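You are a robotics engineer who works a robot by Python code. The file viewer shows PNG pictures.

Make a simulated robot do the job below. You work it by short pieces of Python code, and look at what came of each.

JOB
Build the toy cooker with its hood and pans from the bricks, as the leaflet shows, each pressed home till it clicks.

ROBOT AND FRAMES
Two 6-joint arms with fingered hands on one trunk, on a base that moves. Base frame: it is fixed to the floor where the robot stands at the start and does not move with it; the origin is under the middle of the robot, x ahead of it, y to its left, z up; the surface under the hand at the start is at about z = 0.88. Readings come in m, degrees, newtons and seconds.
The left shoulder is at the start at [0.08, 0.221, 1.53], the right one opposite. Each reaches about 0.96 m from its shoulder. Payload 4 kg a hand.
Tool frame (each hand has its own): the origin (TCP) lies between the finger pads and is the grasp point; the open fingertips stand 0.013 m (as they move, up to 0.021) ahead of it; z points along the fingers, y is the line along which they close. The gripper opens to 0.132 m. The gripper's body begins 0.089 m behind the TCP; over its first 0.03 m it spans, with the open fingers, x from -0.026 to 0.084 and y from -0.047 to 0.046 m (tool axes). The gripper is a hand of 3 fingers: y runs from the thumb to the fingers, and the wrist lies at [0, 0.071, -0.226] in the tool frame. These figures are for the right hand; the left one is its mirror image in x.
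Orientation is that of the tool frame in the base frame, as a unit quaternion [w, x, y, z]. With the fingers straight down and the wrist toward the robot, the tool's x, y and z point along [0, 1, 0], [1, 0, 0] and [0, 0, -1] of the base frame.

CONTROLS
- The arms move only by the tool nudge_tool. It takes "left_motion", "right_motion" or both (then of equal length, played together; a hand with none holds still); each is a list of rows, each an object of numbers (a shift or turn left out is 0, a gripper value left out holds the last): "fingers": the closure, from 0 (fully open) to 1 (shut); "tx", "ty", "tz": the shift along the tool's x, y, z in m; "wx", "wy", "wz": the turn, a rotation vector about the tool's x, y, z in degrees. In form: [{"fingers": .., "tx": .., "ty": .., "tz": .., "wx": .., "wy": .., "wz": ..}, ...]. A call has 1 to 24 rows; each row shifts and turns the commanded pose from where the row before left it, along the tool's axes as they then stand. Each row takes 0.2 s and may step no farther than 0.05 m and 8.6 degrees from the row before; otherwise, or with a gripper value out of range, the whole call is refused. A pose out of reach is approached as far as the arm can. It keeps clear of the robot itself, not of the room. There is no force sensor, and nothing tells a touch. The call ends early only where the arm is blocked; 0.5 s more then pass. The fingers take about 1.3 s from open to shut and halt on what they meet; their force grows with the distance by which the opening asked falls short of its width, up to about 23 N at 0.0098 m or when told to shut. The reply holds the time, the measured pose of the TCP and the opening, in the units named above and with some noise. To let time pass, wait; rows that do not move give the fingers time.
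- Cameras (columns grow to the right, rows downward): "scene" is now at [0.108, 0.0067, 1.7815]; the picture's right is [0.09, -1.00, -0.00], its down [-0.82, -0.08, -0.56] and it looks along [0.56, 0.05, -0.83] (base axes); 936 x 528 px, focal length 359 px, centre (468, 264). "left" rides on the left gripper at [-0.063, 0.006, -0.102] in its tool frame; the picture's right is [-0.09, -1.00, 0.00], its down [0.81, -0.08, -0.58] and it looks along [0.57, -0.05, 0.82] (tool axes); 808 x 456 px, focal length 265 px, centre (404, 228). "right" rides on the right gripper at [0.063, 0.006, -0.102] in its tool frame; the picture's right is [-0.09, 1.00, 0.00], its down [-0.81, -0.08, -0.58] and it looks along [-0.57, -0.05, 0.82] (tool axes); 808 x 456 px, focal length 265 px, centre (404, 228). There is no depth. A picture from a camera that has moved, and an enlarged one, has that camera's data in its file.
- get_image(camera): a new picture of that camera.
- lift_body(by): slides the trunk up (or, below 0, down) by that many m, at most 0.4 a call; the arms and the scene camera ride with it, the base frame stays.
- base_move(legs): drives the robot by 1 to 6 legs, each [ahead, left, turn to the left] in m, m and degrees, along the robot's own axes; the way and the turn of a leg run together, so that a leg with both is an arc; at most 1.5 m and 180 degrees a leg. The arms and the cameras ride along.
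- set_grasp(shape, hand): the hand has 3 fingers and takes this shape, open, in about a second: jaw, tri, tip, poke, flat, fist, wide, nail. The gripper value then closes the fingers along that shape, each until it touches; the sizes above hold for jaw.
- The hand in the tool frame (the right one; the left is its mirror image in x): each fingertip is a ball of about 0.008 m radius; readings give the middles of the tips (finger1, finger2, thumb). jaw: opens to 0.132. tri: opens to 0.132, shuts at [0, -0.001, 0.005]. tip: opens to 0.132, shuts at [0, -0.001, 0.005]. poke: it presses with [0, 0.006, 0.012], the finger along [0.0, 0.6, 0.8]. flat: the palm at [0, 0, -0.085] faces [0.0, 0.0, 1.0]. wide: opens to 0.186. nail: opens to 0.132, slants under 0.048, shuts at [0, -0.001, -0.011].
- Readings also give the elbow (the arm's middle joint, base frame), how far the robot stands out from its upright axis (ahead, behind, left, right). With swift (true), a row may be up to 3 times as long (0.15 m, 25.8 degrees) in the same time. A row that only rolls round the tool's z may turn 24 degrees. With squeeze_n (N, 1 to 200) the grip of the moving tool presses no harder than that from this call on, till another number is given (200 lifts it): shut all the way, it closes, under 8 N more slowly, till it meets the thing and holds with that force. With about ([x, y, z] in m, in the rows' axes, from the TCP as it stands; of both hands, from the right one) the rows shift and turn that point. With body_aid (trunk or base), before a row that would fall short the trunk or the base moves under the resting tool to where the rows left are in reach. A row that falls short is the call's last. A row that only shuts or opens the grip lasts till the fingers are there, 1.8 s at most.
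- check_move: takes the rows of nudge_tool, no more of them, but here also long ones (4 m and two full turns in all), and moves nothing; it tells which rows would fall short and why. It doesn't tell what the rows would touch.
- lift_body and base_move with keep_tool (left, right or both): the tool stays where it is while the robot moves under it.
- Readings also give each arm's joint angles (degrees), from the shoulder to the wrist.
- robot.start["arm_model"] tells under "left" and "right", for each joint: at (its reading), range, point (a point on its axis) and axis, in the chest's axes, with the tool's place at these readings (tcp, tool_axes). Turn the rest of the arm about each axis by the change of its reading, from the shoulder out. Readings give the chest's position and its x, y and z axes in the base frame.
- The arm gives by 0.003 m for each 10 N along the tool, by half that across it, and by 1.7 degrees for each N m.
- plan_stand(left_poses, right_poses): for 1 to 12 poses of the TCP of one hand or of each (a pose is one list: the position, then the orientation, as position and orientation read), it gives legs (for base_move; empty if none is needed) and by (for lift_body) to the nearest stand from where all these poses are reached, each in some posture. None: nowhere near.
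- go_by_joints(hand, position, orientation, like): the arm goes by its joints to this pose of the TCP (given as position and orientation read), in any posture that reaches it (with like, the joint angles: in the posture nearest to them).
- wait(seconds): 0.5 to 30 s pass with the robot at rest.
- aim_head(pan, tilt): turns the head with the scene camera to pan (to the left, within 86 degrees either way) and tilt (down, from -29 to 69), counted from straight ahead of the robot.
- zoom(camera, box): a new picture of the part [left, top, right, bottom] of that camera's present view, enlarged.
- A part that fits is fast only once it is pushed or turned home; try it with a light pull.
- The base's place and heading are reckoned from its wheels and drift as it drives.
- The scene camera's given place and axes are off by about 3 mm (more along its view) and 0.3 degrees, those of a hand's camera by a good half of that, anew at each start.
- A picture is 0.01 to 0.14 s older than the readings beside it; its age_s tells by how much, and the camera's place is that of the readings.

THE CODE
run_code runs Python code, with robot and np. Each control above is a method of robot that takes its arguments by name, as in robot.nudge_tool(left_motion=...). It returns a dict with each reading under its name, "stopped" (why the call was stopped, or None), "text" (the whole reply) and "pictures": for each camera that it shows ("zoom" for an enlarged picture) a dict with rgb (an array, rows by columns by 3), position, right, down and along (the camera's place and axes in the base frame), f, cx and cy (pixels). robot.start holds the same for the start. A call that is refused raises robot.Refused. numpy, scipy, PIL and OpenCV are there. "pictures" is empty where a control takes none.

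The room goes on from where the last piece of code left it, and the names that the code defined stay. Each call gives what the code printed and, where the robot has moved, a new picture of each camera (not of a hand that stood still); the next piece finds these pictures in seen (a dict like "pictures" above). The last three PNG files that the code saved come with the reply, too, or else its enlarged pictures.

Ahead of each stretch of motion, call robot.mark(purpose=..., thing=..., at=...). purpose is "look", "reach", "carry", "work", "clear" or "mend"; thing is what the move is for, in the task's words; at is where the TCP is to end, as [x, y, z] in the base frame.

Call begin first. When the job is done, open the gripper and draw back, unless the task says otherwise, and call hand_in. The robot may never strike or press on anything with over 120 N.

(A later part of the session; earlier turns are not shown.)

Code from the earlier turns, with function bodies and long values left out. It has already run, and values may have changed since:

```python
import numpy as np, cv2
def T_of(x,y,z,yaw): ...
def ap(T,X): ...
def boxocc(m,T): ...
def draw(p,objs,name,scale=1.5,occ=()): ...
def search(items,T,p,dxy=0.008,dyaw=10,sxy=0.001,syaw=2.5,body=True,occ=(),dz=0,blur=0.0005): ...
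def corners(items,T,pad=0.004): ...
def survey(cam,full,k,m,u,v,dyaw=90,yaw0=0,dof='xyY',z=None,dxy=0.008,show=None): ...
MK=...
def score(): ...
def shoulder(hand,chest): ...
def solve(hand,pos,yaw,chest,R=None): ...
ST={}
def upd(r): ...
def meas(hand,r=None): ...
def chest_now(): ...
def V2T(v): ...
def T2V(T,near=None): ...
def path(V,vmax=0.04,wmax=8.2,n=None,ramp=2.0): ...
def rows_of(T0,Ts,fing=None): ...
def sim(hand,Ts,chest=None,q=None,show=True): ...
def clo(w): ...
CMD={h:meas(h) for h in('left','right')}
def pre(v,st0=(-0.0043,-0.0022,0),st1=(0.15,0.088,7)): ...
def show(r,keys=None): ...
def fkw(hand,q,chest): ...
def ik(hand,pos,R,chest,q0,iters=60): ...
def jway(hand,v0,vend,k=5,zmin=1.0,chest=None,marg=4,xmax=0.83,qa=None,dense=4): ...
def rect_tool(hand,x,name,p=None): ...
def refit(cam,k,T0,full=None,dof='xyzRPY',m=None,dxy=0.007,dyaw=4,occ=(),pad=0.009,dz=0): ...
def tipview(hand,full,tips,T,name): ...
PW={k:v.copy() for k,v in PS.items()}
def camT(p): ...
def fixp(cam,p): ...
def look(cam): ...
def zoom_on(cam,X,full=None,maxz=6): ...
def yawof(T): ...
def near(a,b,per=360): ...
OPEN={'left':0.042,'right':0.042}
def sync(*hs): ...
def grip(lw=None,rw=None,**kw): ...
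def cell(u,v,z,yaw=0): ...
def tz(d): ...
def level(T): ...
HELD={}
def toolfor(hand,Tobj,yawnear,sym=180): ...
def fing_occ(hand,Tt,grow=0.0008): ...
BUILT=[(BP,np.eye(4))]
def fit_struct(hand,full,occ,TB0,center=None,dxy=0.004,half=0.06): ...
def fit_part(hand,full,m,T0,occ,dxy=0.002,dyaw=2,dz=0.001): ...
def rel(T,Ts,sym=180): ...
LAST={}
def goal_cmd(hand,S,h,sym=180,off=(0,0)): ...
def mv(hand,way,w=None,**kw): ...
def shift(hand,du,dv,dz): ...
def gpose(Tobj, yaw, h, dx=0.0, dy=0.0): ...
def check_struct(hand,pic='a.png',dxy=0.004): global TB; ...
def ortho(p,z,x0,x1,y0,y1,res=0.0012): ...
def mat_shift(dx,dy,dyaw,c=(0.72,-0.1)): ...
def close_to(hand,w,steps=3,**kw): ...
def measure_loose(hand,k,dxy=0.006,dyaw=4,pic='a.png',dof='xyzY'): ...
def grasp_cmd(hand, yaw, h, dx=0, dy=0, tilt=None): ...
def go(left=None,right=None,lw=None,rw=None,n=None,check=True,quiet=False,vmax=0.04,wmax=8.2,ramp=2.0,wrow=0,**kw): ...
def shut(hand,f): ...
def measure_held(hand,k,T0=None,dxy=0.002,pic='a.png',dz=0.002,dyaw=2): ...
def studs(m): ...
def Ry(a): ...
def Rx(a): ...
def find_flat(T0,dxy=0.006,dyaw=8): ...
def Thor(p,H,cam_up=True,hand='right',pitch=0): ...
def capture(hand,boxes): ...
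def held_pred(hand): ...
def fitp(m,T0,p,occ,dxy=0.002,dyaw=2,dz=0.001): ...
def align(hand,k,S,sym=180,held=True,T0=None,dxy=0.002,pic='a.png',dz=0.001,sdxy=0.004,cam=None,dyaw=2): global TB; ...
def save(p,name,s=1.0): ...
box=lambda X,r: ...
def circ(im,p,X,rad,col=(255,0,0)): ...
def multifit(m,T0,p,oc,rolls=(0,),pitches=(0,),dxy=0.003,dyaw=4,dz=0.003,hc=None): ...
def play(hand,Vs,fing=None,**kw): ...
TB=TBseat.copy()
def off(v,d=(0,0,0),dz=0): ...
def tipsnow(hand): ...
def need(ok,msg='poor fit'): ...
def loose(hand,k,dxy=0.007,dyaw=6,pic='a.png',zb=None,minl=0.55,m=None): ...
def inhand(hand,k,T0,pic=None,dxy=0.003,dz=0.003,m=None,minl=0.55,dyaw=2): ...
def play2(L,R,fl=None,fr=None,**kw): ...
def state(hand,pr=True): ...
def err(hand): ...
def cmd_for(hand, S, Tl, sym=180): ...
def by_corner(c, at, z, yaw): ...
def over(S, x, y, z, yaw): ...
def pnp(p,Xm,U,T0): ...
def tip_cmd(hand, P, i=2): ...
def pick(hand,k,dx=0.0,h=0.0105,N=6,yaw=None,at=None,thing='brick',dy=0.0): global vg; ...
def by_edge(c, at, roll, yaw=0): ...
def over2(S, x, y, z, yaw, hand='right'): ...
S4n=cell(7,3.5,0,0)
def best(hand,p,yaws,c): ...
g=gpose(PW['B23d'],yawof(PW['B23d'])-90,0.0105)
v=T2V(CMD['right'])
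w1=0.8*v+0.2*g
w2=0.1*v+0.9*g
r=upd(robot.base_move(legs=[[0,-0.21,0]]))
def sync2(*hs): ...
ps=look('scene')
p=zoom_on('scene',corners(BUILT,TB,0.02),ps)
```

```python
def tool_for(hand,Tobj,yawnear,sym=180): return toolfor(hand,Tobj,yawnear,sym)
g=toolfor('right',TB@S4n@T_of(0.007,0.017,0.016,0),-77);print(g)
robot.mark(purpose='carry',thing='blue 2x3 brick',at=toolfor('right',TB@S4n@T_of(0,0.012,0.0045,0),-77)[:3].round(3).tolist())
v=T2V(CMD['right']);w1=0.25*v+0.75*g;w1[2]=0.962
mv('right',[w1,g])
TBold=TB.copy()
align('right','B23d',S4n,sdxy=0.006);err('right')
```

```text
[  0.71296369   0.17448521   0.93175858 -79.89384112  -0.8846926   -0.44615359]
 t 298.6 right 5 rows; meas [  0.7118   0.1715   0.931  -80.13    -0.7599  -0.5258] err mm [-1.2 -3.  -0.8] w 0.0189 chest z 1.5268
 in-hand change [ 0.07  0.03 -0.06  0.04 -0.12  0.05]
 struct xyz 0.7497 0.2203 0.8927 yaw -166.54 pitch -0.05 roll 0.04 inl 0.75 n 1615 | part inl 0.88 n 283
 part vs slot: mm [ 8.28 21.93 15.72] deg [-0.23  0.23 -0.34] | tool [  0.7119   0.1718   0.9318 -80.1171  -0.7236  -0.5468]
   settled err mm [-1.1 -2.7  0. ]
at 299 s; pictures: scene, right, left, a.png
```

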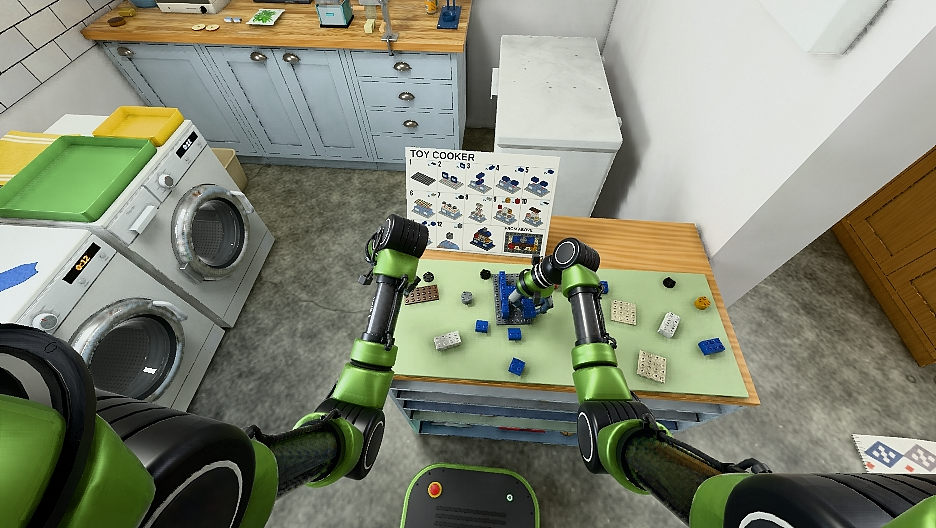

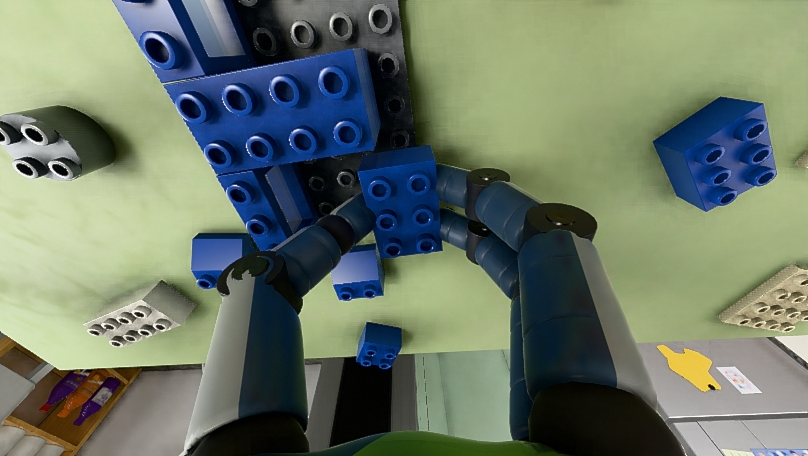

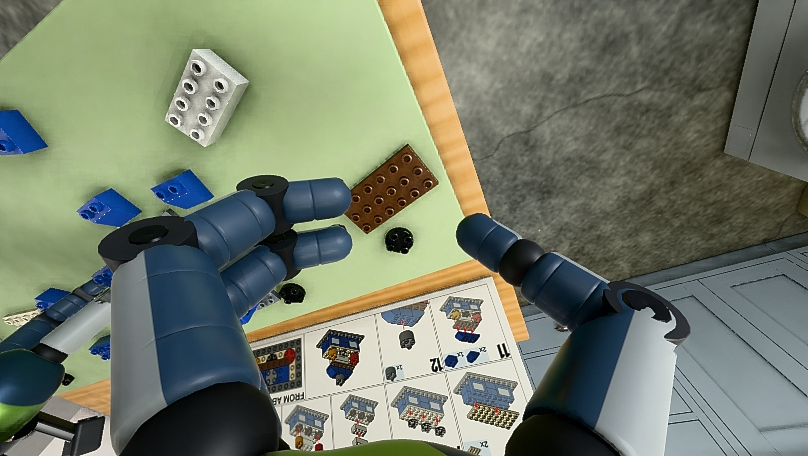

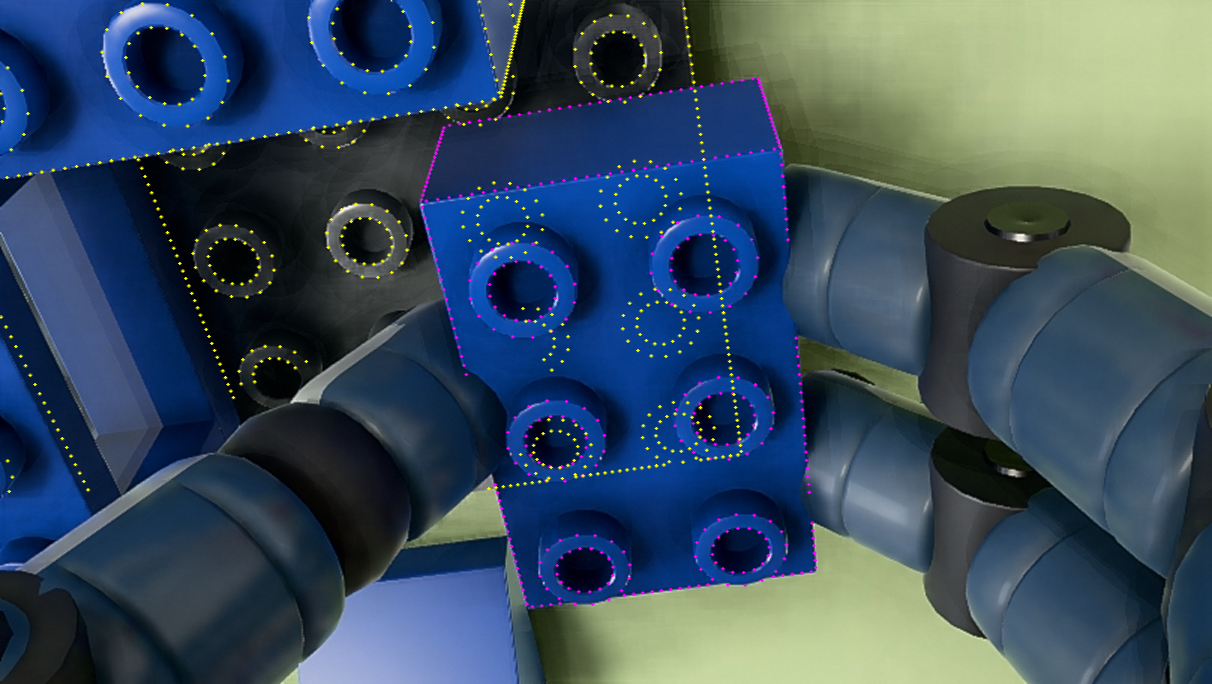

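```python
D=level(TB)@np.linalg.inv(level(TBold));D[2,3]=0
for k in PW: PW[k]=T_of(*(TB[:2,3]-TBold[:2,3]),0,0)@PW[k]
P=[T_of(0.003,0.015,0.009,0),T_of(0.0008,0.0128,0.0062,0),T_of(-0.0003,0.0125,0.0055,0)]
play('right',[cmd_for('right',S4n,p_) for p_ in P])
align('right','B23d',S4n);err('right')
```

```text
t 299.5 err mm [ 0.8 -2.  -1.6] w 0.0189 None
 in-hand change [ 0.07 -0.1   0.15 -0.09  0.04 -0.05]
 struct xyz 0.7501 0.2197 0.8916 yaw -166.32 pitch -0.10 roll 0.12 inl 0.77 n 1437 | part inl 0.90 n 248
 part vs slot: mm [-0.19 11.59  5.31] deg [-0.15 -0.01 -0.17] | tool [  0.7182   0.1832   0.9201 -79.6709  -0.8454  -0.3315]
   settled err mm [-0.9 -2.5 -1.4]
at 299 s; pictures: scene, right, a.png
```

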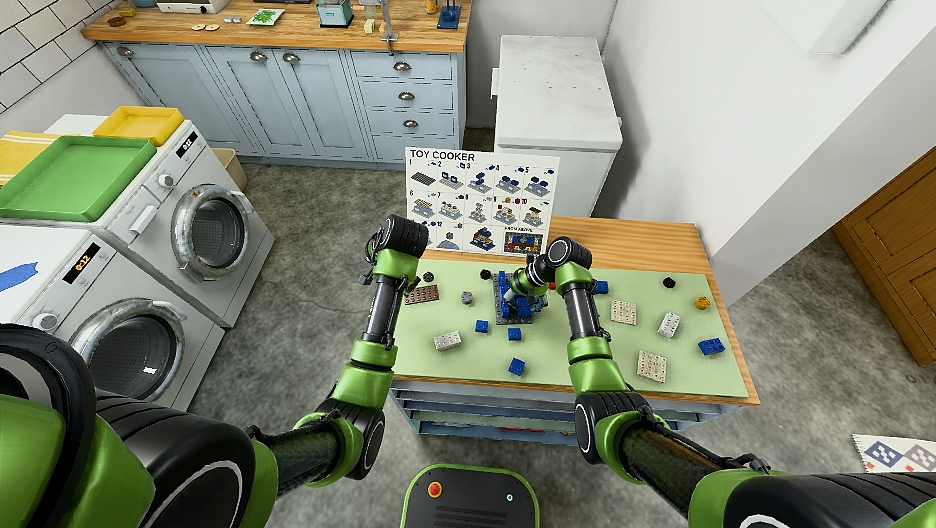

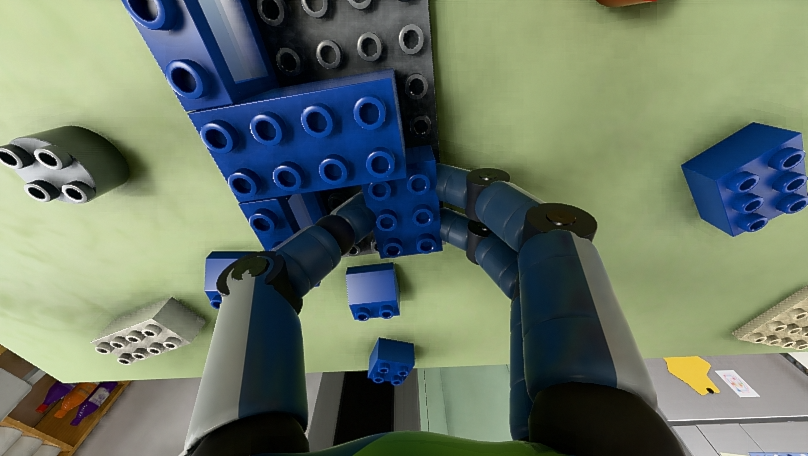

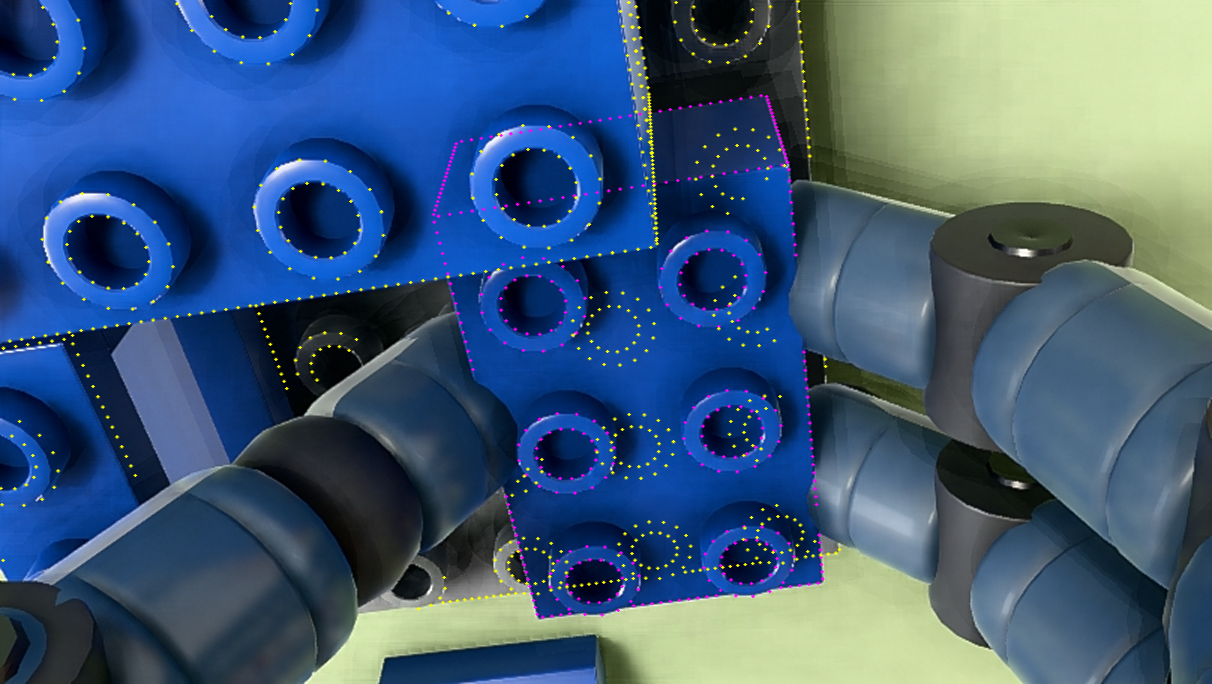

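```python
def tool_cmd(hand,S,x,y,z,yaw=None):
    # command that puts the (level) tool over the slot point, by the last picture's tool pose
    yaw=yawof(TB)+90 if yaw is None else yaw
    Tg=V2T(over(S,x,y,z,yaw));return T2V(CMD[hand]@np.linalg.inv(LAST['Tt'])@Tg,yaw)
def release_over(S,yoff,zp=0.0225,ztop_=0.062,dz0=-0.001):
    v=off(T2V(CMD['right']),dz=dz0)
    g=tool_cmd('right',S,0,yoff+0.0158+0.011-0.0505,zp);hi=g[2]-zp+ztop_
    a=v.copy();a[2]=hi;b=0.5*(v+g);b[2]=hi+0.001;c=g.copy();c[2]=hi;d=g.copy();d[2]=0.5*(hi+g[2])-0.004
    rows=[v,v,v,off(v,dz=0.008),off(v,dz=0.6*(hi-v[2])+0.003),a,b,c,d,g]
    f=[None]*len(rows);f[1]=clo(0.034);f[5]=clo(0.084)
    robot.mark(purpose='reach',thing='blue 2x3 brick',at=g[:3].round(3).tolist())
    play('right',rows,fing=f);OPEN['right']=0.084
release_over(S4n,0.0116)
align('right','B23d',S4n,held=False,T0=TB@S4n@T_of(0,0.0116,0.0044,0),dxy=0.004);err('right');print(tipsnow('right'))
```

```text
t 302.8 err mm [1.  0.2 1.3] w 0.0833 None
 struct xyz 0.7504 0.2217 0.8916 yaw -166.68 pitch -0.17 roll 0.03 inl 0.78 n 1742 | part inl 0.93 n 278
 part vs slot: mm [-0.21 12.99  4.09] deg [ 0.36  0.01 -0.95] | tool [  0.7137   0.2084   0.92   -76.0541  -0.0508   0.1718]
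   settled err mm [ 0.7 -0.6 -1. ]
[[12.2, 50.1, 5.0], [-11.7, 48.2, 5.5], [0.4, -50.5, 4.2]]
at 303 s; pictures: scene, right, a.png
```

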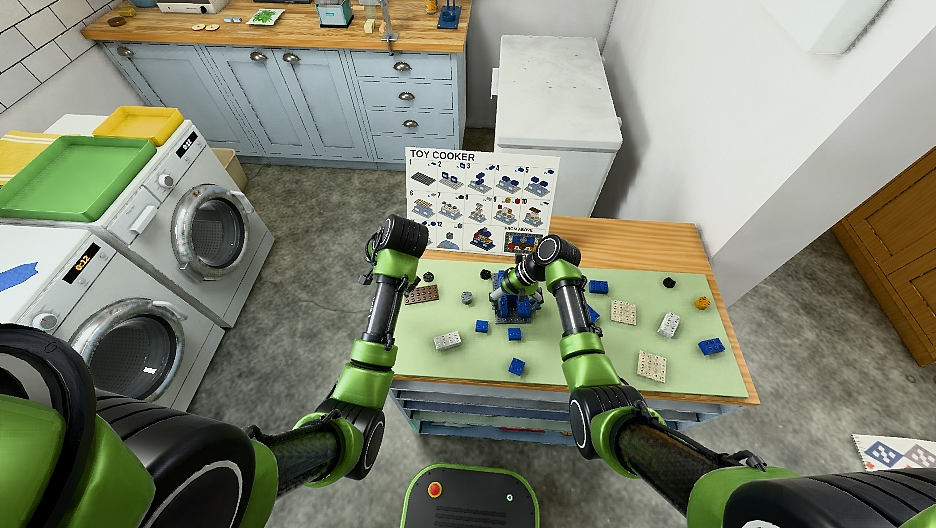

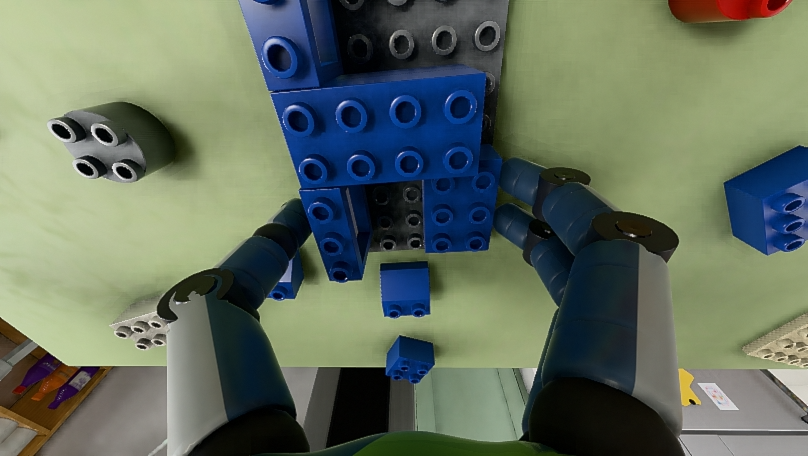

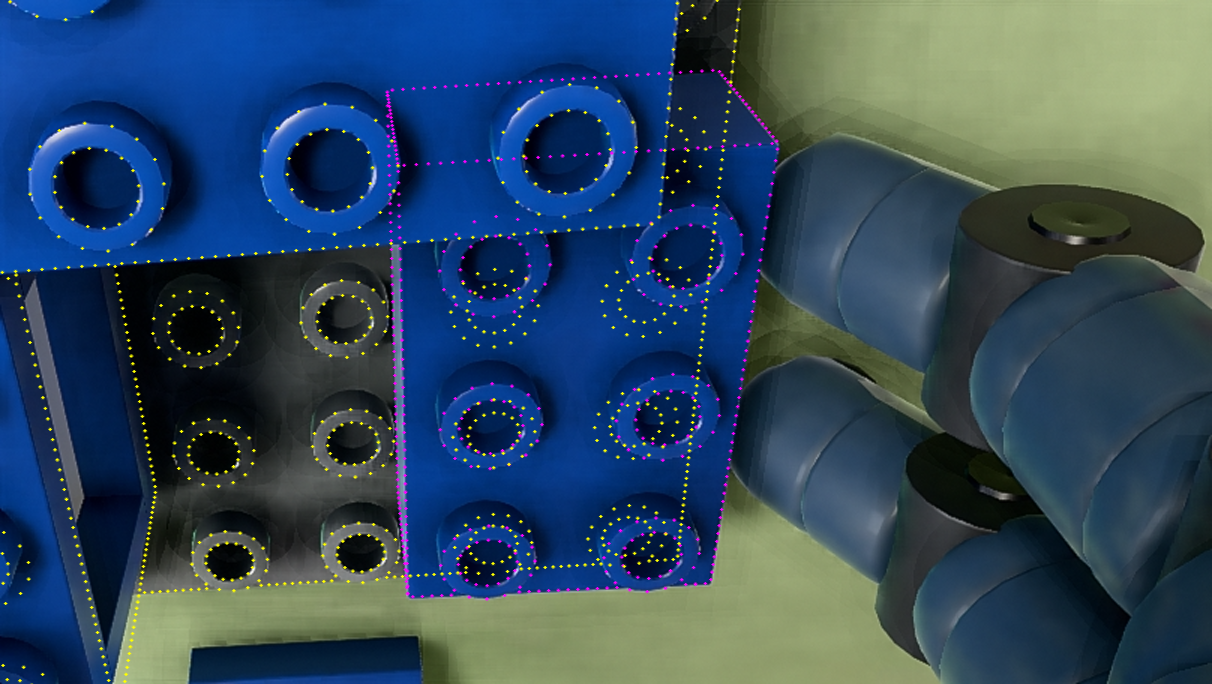

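```python
def tips_in(hand,T): return ap(np.linalg.inv(T)@LAST['Tt'],np.array(ST[hand+'_fingertips']))
def push_cmd(S,yface,r=0.008,x=0.0):
    # command that puts both fingers' middles at slot y = yface + r, square to the slot
    Ts=TB@S;t=np.array(ST['right_fingertips'][:2]);a=np.degrees(np.arctan2(t[0,1]-t[1,1],t[0,0]-t[1,0]))
    yaw=yawof(TB)+90+a;z=(np.linalg.inv(Ts)@LAST['Tt'])[2,3]
    Tg=V2T(over(S,0,0,z,yaw));m=ap(np.linalg.inv(Ts)@Tg,t).mean(0)
    return tool_cmd('right',S,x-m[0],yface+r-m[1],z,yaw)
print((tips_in('right',TB@S4n)*1000).round(1))
robot.mark(purpose='work',thing='blue 2x3 brick',at=push_cmd(S4n,0.0158)[:3].round(3).tolist())
v=T2V(CMD['right']);g=push_cmd(S4n,0.0158+0.003);print(g-v)
play('right',[0.7*v+0.3*g,0.3*v+0.7*g,g])
align('right','B23d',S4n,held=False,T0=TB@S4n@T_of(0,0.004,0.0042,0),dxy=0.004);err('right');print((tips_in('right',TB@S4n)*1000).round(1))
```

```text
[[-13.9  38.4  17.7]
 [ 10.1  36.7  17.2]
 [ -1.  -62.1  18.5]]
[-0.00754861  0.00909581 -0.00004774  3.91579944  0.05034731 -0.17189069]
 t 303.8 err mm [ 0.4 -0.9 -1.8] w 0.0838 None
 struct xyz 0.7513 0.2228 0.8921 yaw -166.91 pitch -0.06 roll 0.07 inl 0.68 n 1657 | part inl 0.91 n 274
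 part vs slot: mm [2.16 4.42 4.23] deg [-0.05  0.18  3.65] | tool [  0.706    0.218    0.92   -72.3723   0.0067  -0.3842]
   settled err mm [ 0.5 -0.1 -1. ]
[[-10.9  27.5  17.4]
 [ 13.3  29.2  17.5]
 [  8.8 -71.9  18. ]]
at 304 s; pictures: scene, right, a.png
```

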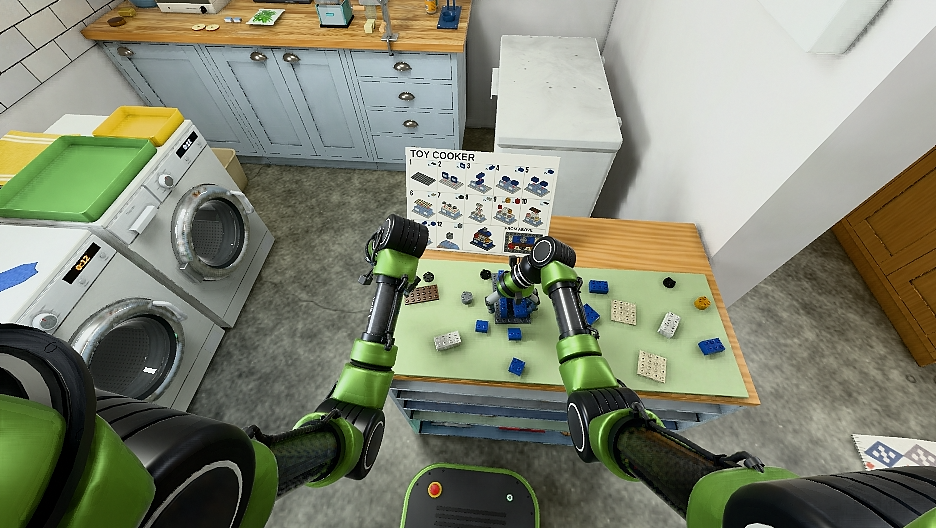

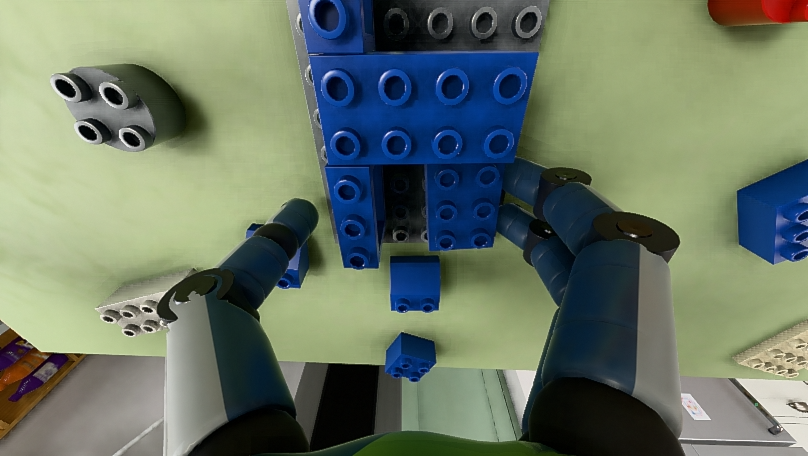

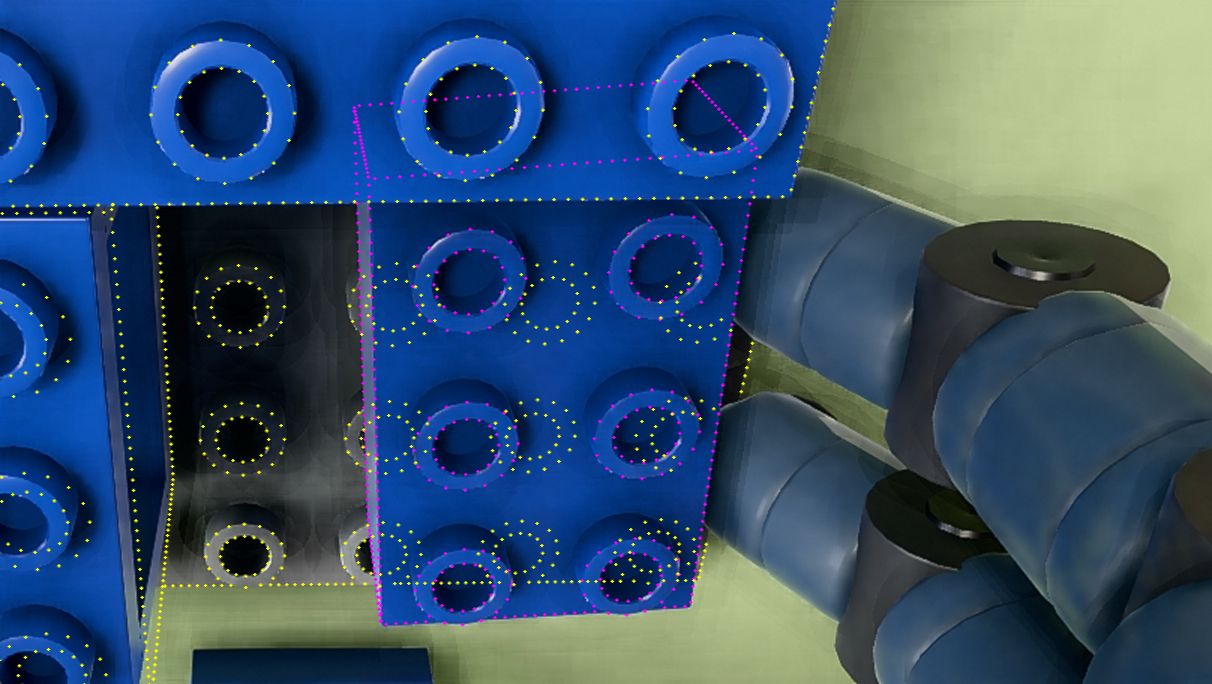

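```python
print([(b[0].get('kind'),b[1][:3,3].round(4)) for b in BUILT]);print(MK)
T23=LAST['T'].copy()
full=look('right');oc=fing_occ('right',full['tool'])
iw=[i for i,b in enumerate(BUILT) if abs(b[1][0,3]-0.04)<1e-6][0];mW,SW=BUILT[iw]
p=zoom_on('right',corners(mW,TB@SW,0.01),full);save(p,'b.png',1.5)
Tw=multifit(mW,TB@SW,p,oc,rolls=(0,3,6),pitches=(0,-2,2),dxy=0.002,dyaw=2,dz=0.002,hc=0.0)
print(rel(Tw,TB@SW).round(2));draw(p,[(mW,Tw)],'a.png',occ=oc)
ps=look('scene');p2=zoom_on('scene',corners(BUILT,TB,0.01),ps);save(p2,'c.png',1.3)
```

```text
[('box', array([0., 0., 0.])), ('box', array([-0.04  , -0.024 ,  0.0056])), ('box', array([ 0.04  , -0.024 ,  0.0056])), ('box', array([0.    , 0.    , 0.0056])), ('box', array([0.    , 0.    , 0.0248]))]
{'W1': 'W', 'W2': 'W', 'B24a': 'B24', 'B24b': 'B24', 'B23a': 'B23', 'B23b': 'B23', 'B23c': 'B23', 'B23d': 'B23', 'T1': 'T', 'T2': 'T', 'K1': 'K', 'K2': 'K', 'K3': 'K', 'R': 'Rd', 'Y': 'Rd', 'G': 'Rd', 'S1': 'S', 'S2': 'S', 'B22': 'B22', 'Wh1': 'B24', 'Wh2': 'B24', 'Br': 'Br', 'Wf': 'Wflat', 'Bu': 'B24p'}
[0.76, 0.76, 0.76, 0.76, 0.76, 0.76, 0.75, 0.75, 0.75]
[ 0.51 -0.06 -0.08  2.16 -0.34  0.1 ]
at 304 s; pictures: b.png, a.png, c.png
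```

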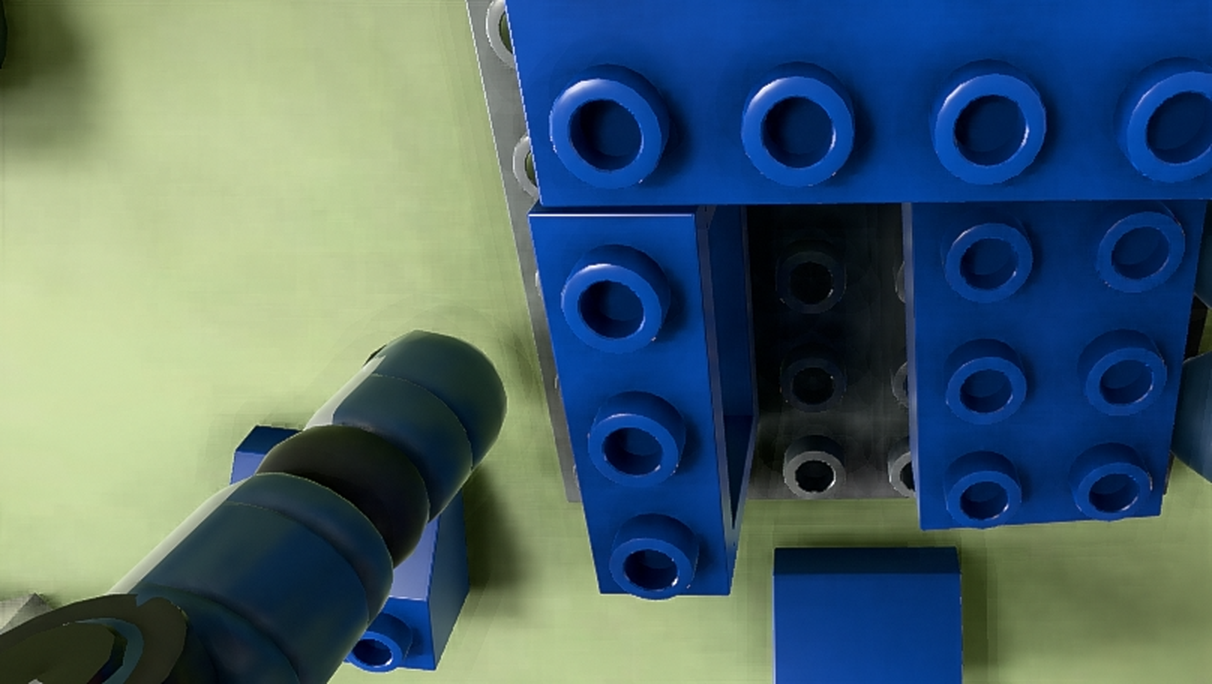

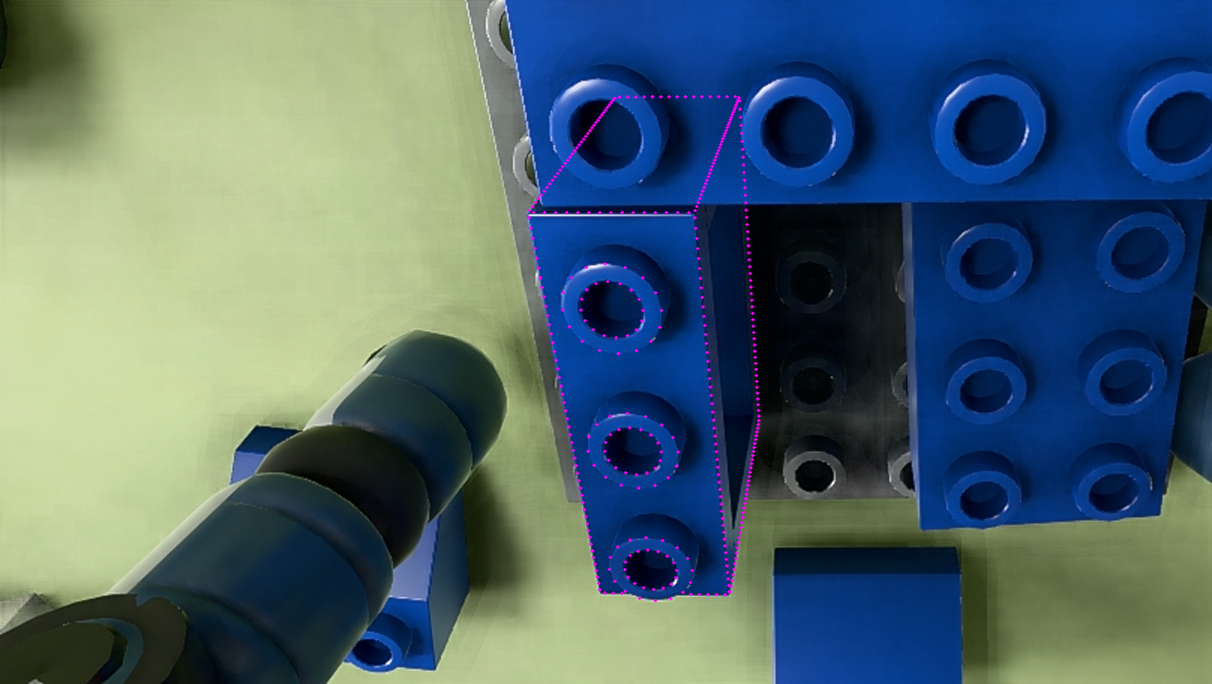

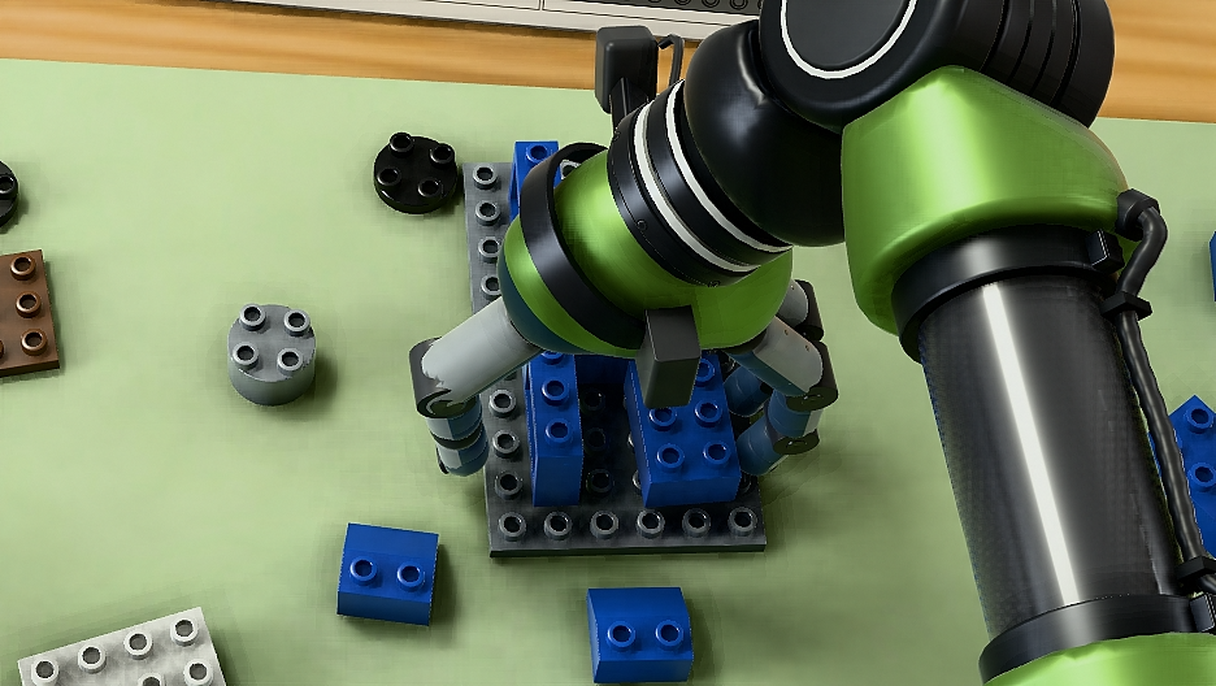

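```python
BW=BUILT.pop(iw)
align('right','B23d',S4n,held=False,T0=T23,dxy=0.002,pic=None)
T=LAST['T'];h0=(np.linalg.inv(TB@S4n)@T)[2,3]
P=[T_of(0.0008,0.0028,h0,1.5),T_of(-0.0004,0.0008,h0,0)]
play('right',[cmd_for('right',S4n,p_) for p_ in P])
align('right','B23d',S4n,held=False,T0=TB@S4n@T_of(0,0.001,0.0042,0),dxy=0.003);err('right');print((tips_in('right',TB@S4n)*1000).round(1))
```

```text
struct xyz 0.7513 0.2228 0.8921 yaw -166.92 pitch -0.06 roll 0.07 inl 0.68 n 1684 | part inl 0.90 n 274
 part vs slot: mm [2.19 4.44 4.2 ] deg [-0.07  0.08  3.61] | tool [  0.706    0.218    0.92   -72.3723   0.0067  -0.3842]
 t 304.6 err mm [ 1.  -2.  -0.6] w 0.0838 None
 struct xyz 0.7508 0.2229 0.8932 yaw -166.93 pitch -0.07 roll 0.10 inl 0.72 n 1739 | part inl 0.89 n 267
 part vs slot: mm [1.22 1.32 4.2 ] deg [-0.59  0.36  0.33] | tool [  0.7087   0.222    0.9215 -75.9136  -0.1037  -0.0455]
   settled err mm [-0.1 -0.8  0.5]
[[-11.8  25.3  17.6]
 [ 12.5  25.5  17.9]
 [  1.8 -75.1  18.4]]
at 305 s; pictures: scene, right, a.png
```

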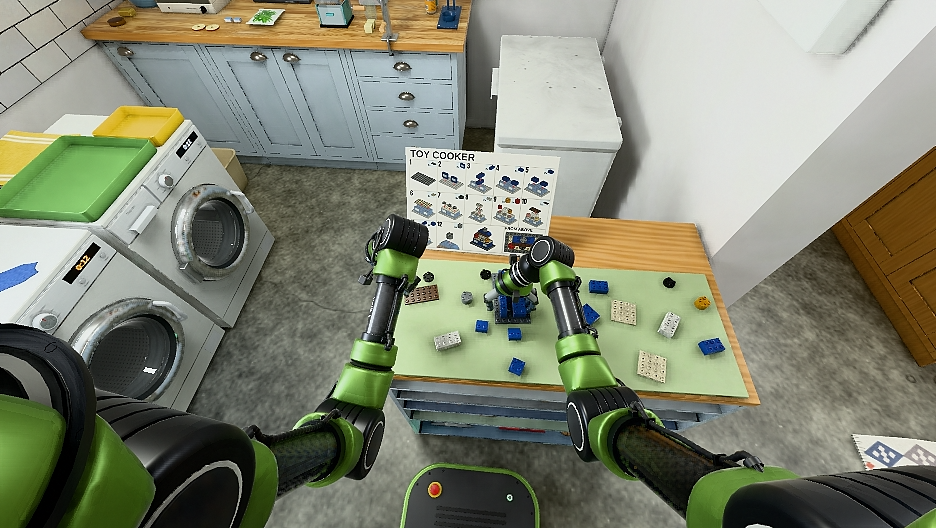

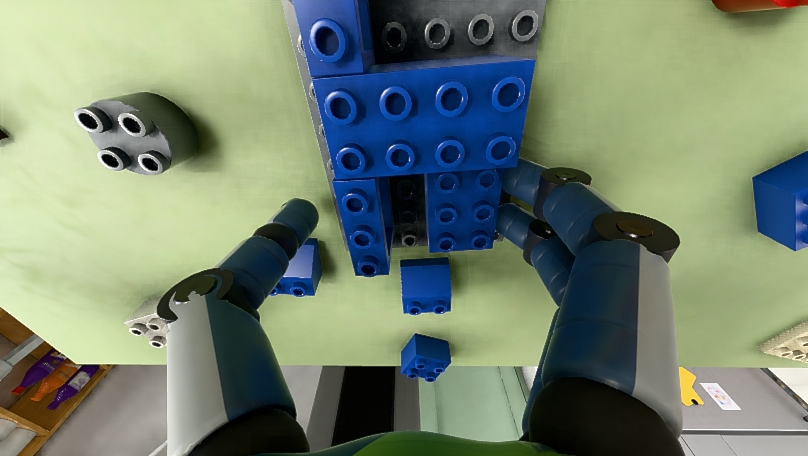

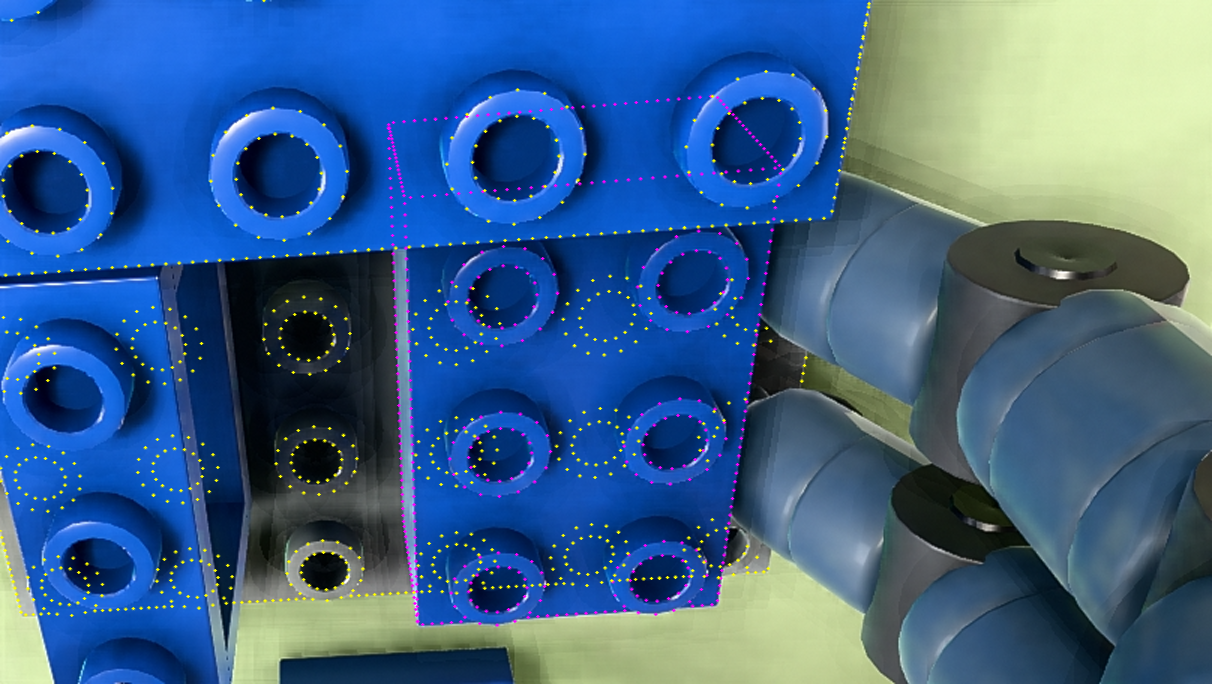

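```python
T=LAST['T'];h0=(np.linalg.inv(TB@S4n)@T)[2,3]
play('right',[cmd_for('right',S4n,T_of(-0.0007,0.0000,h0,0))])
align('right','B23d',S4n,held=False,T0=TB@S4n@T_of(0,0.000,0.0042,0),dxy=0.003);err('right');print((tips_in('right',TB@S4n)*1000).round(1))
```

```text
t 305.4 err mm [-1.1 -0.4 -0.6] w 0.0839 None
 struct xyz 0.7501 0.2224 0.8920 yaw -166.98 pitch -0.00 roll 0.07 inl 0.70 n 1758 | part inl 0.88 n 258
 part vs slot: mm [ 0.25 -1.01  4.03] deg [0.32 0.22 1.12] | tool [  0.7088   0.2248   0.9195 -76.42    -0.7014   0.3472]
   settled err mm [-1.8  0.  -1.1]
[[-12.9  22.4  17.3]
 [ 11.4  22.4  17.8]
 [ -0.2 -78.1  17.3]]
at 305 s; pictures: scene, right, a.png
```

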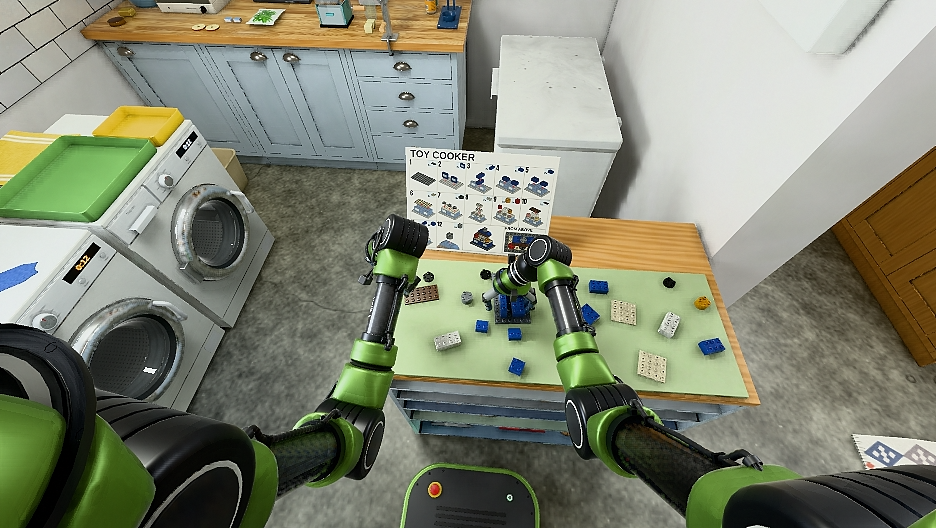

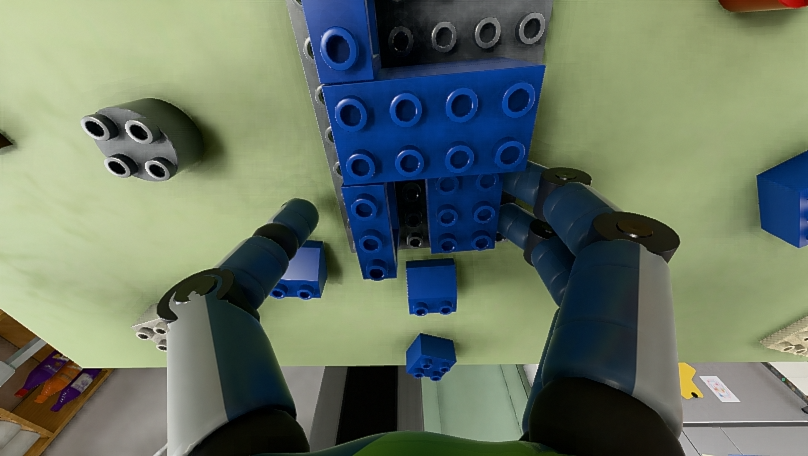

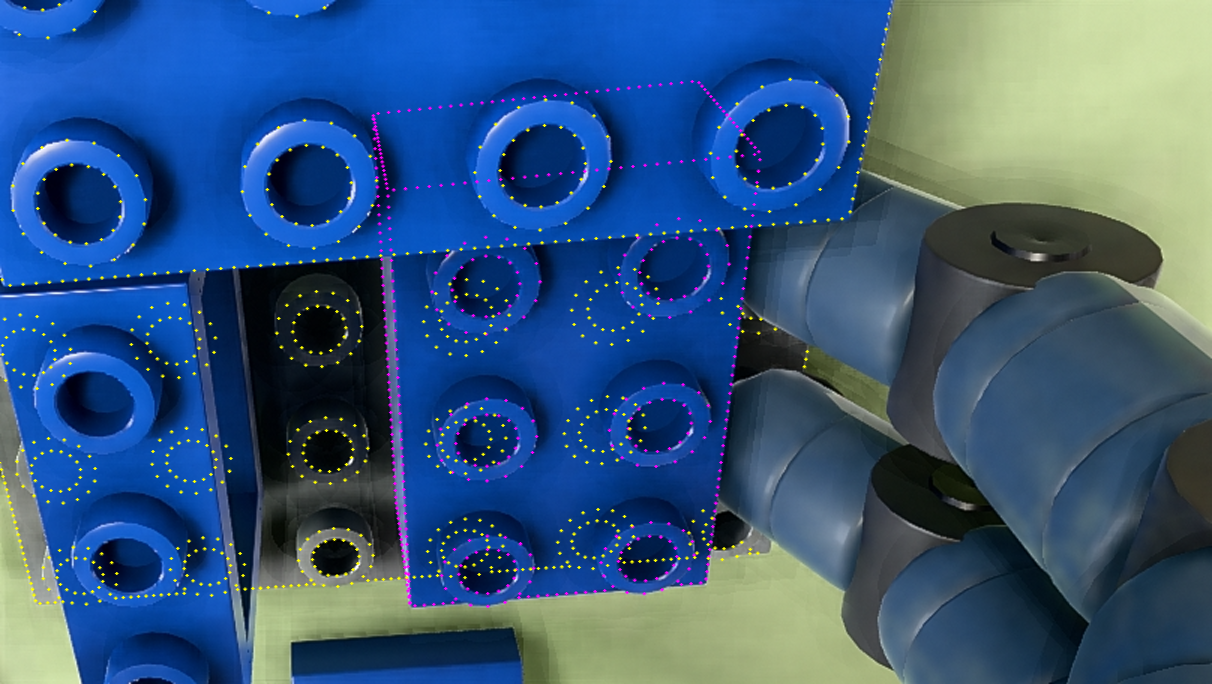

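```python
def to_press(S,x=0.001,y=0.0005,h=0.0042,hi=0.062,top=0.0192):
    v=T2V(CMD['right']);back=level(TB)[:3,1]*0.003
    g=tool_cmd('right',S,x,y,top+0.00445+0.0125+h);zhi=g[2]-(top+0.00445+0.0125+h)+hi
    a=off(v,back,dz=0.012);b=off(v,back);b[2]=zhi;c=0.5*(v+g);c[2]=zhi+0.001;d=g.copy();d[2]=zhi;e=off(g,dz=0.009)
    rows=[a,b,c,d,off(d,dz=-0.004),e];f=[None]*6;f[2]=clo(0.003);OPEN['right']=0.003
    return rows,f,g
rows,f,g=to_press(S4n)
bk=level(TB)[:3,1]
rows+=[off(g,dz=0.001),off(g,dz=-0.001),off(g,bk*0.0007,dz=-0.002),off(g,bk*0.0012,dz=-0.004)];f+=[None]*4
robot.mark(purpose='work',thing='blue 2x3 brick',at=off(g,dz=-0.004)[:3].round(3).tolist())
play('right',rows,fing=f,squeeze_n=200)
align('right','B23d',S4n,held=False,T0=TB@S4n@T_of(0,0.000,0.003,0),dxy=0.002,dz=0.003);err('right');print((tips_in('right',TB@S4n)*1000).round(1))
```

```text
t 308.0 err mm [1.9 0.6 1.6] w 0.0233 None
 struct xyz 0.7498 0.2216 0.8919 yaw -167.07 pitch -0.04 roll 0.05 inl 0.75 n 1508 | part inl 0.55 n 202
 part vs slot: mm [-0.15 -0.11  3.44] deg [ 0.38 -0.25  0.18] | tool [  0.7166   0.1959   0.9361 -76.9368   0.0492   0.0056]
   settled err mm [ 0.6 -0.1  0.8]
[[-13.6  22.   33.4]
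 [ 10.3  21.2  33.7]
 [ -2.1 -18.2  35.1]]
at 309 s; pictures: scene, right, a.png
```

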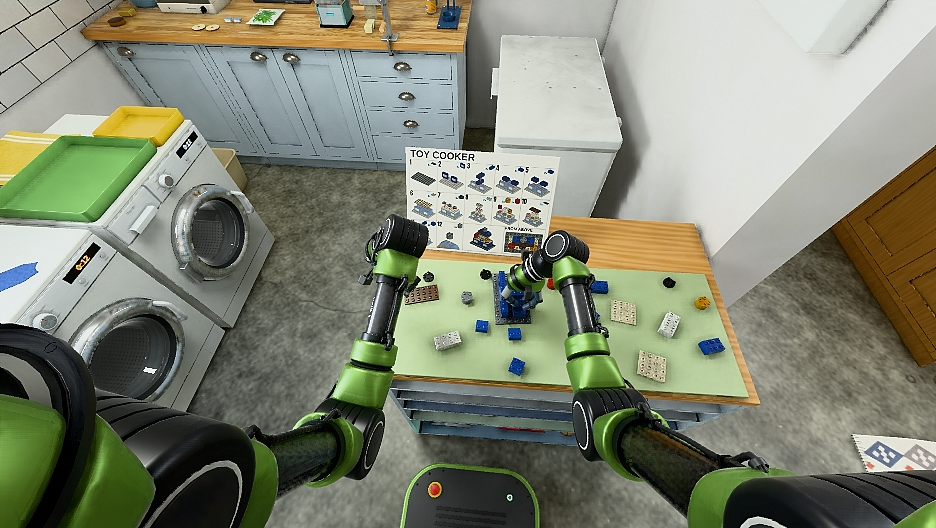

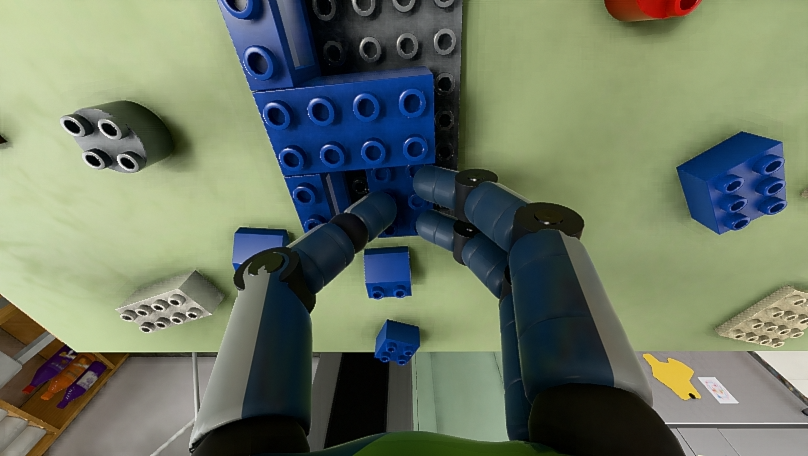

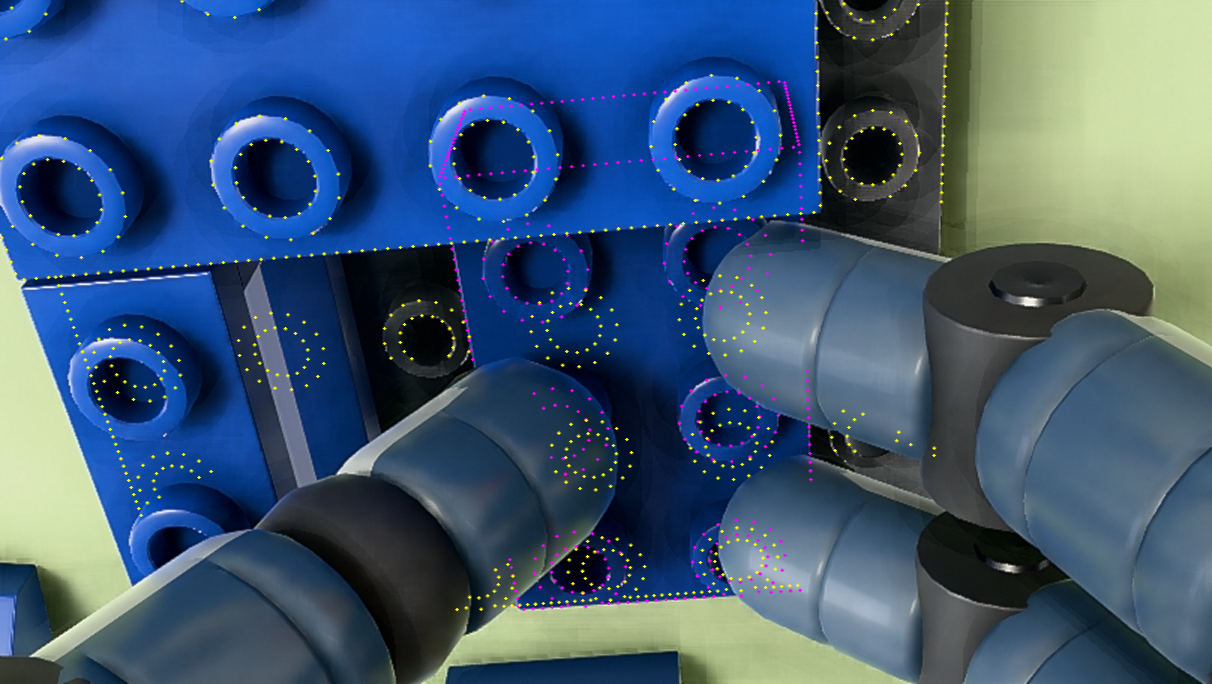

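```python
g0=off(g,bk*0.0,dz=-0.0042)
play('right',[off(g0,dz=0.005),off(g0,dz=0.003),off(g0,dz=-0.004),off(g0,dz=-0.010),off(g0,dz=-0.014),off(g0,dz=-0.014),off(g0,dz=-0.004),off(g0,dz=0.012)])
align('right','B23d',S4n,held=False,T0=TB@S4n@T_of(0,0.000,0.0005,0),dxy=0.002,dz=0.003);err('right');print((tips_in('right',TB@S4n)*1000).round(1))
```

```text
t 310.9 err mm [ 0.6 -3.2 -2.4] w 0.0033 None
 struct xyz 0.7480 0.2260 0.8931 yaw -168.45 pitch 0.13 roll 0.03 inl 0.26 n 1643 | part inl 0.43 n 86
 part vs slot: mm [-1.75  9.14  2.92] deg [ 4.69 -0.39 -0.03] | tool [  0.7151   0.1957   0.9448 -76.9036  -0.1071   0.0268]
   settled err mm [-0.6 -1.5 -2.2]
[[-14.6  16.5  40.8]
 [  9.8  16.9  41.6]
 [ -1.5  -4.8  42.3]]
at 311 s; pictures: scene, right, a.png
```

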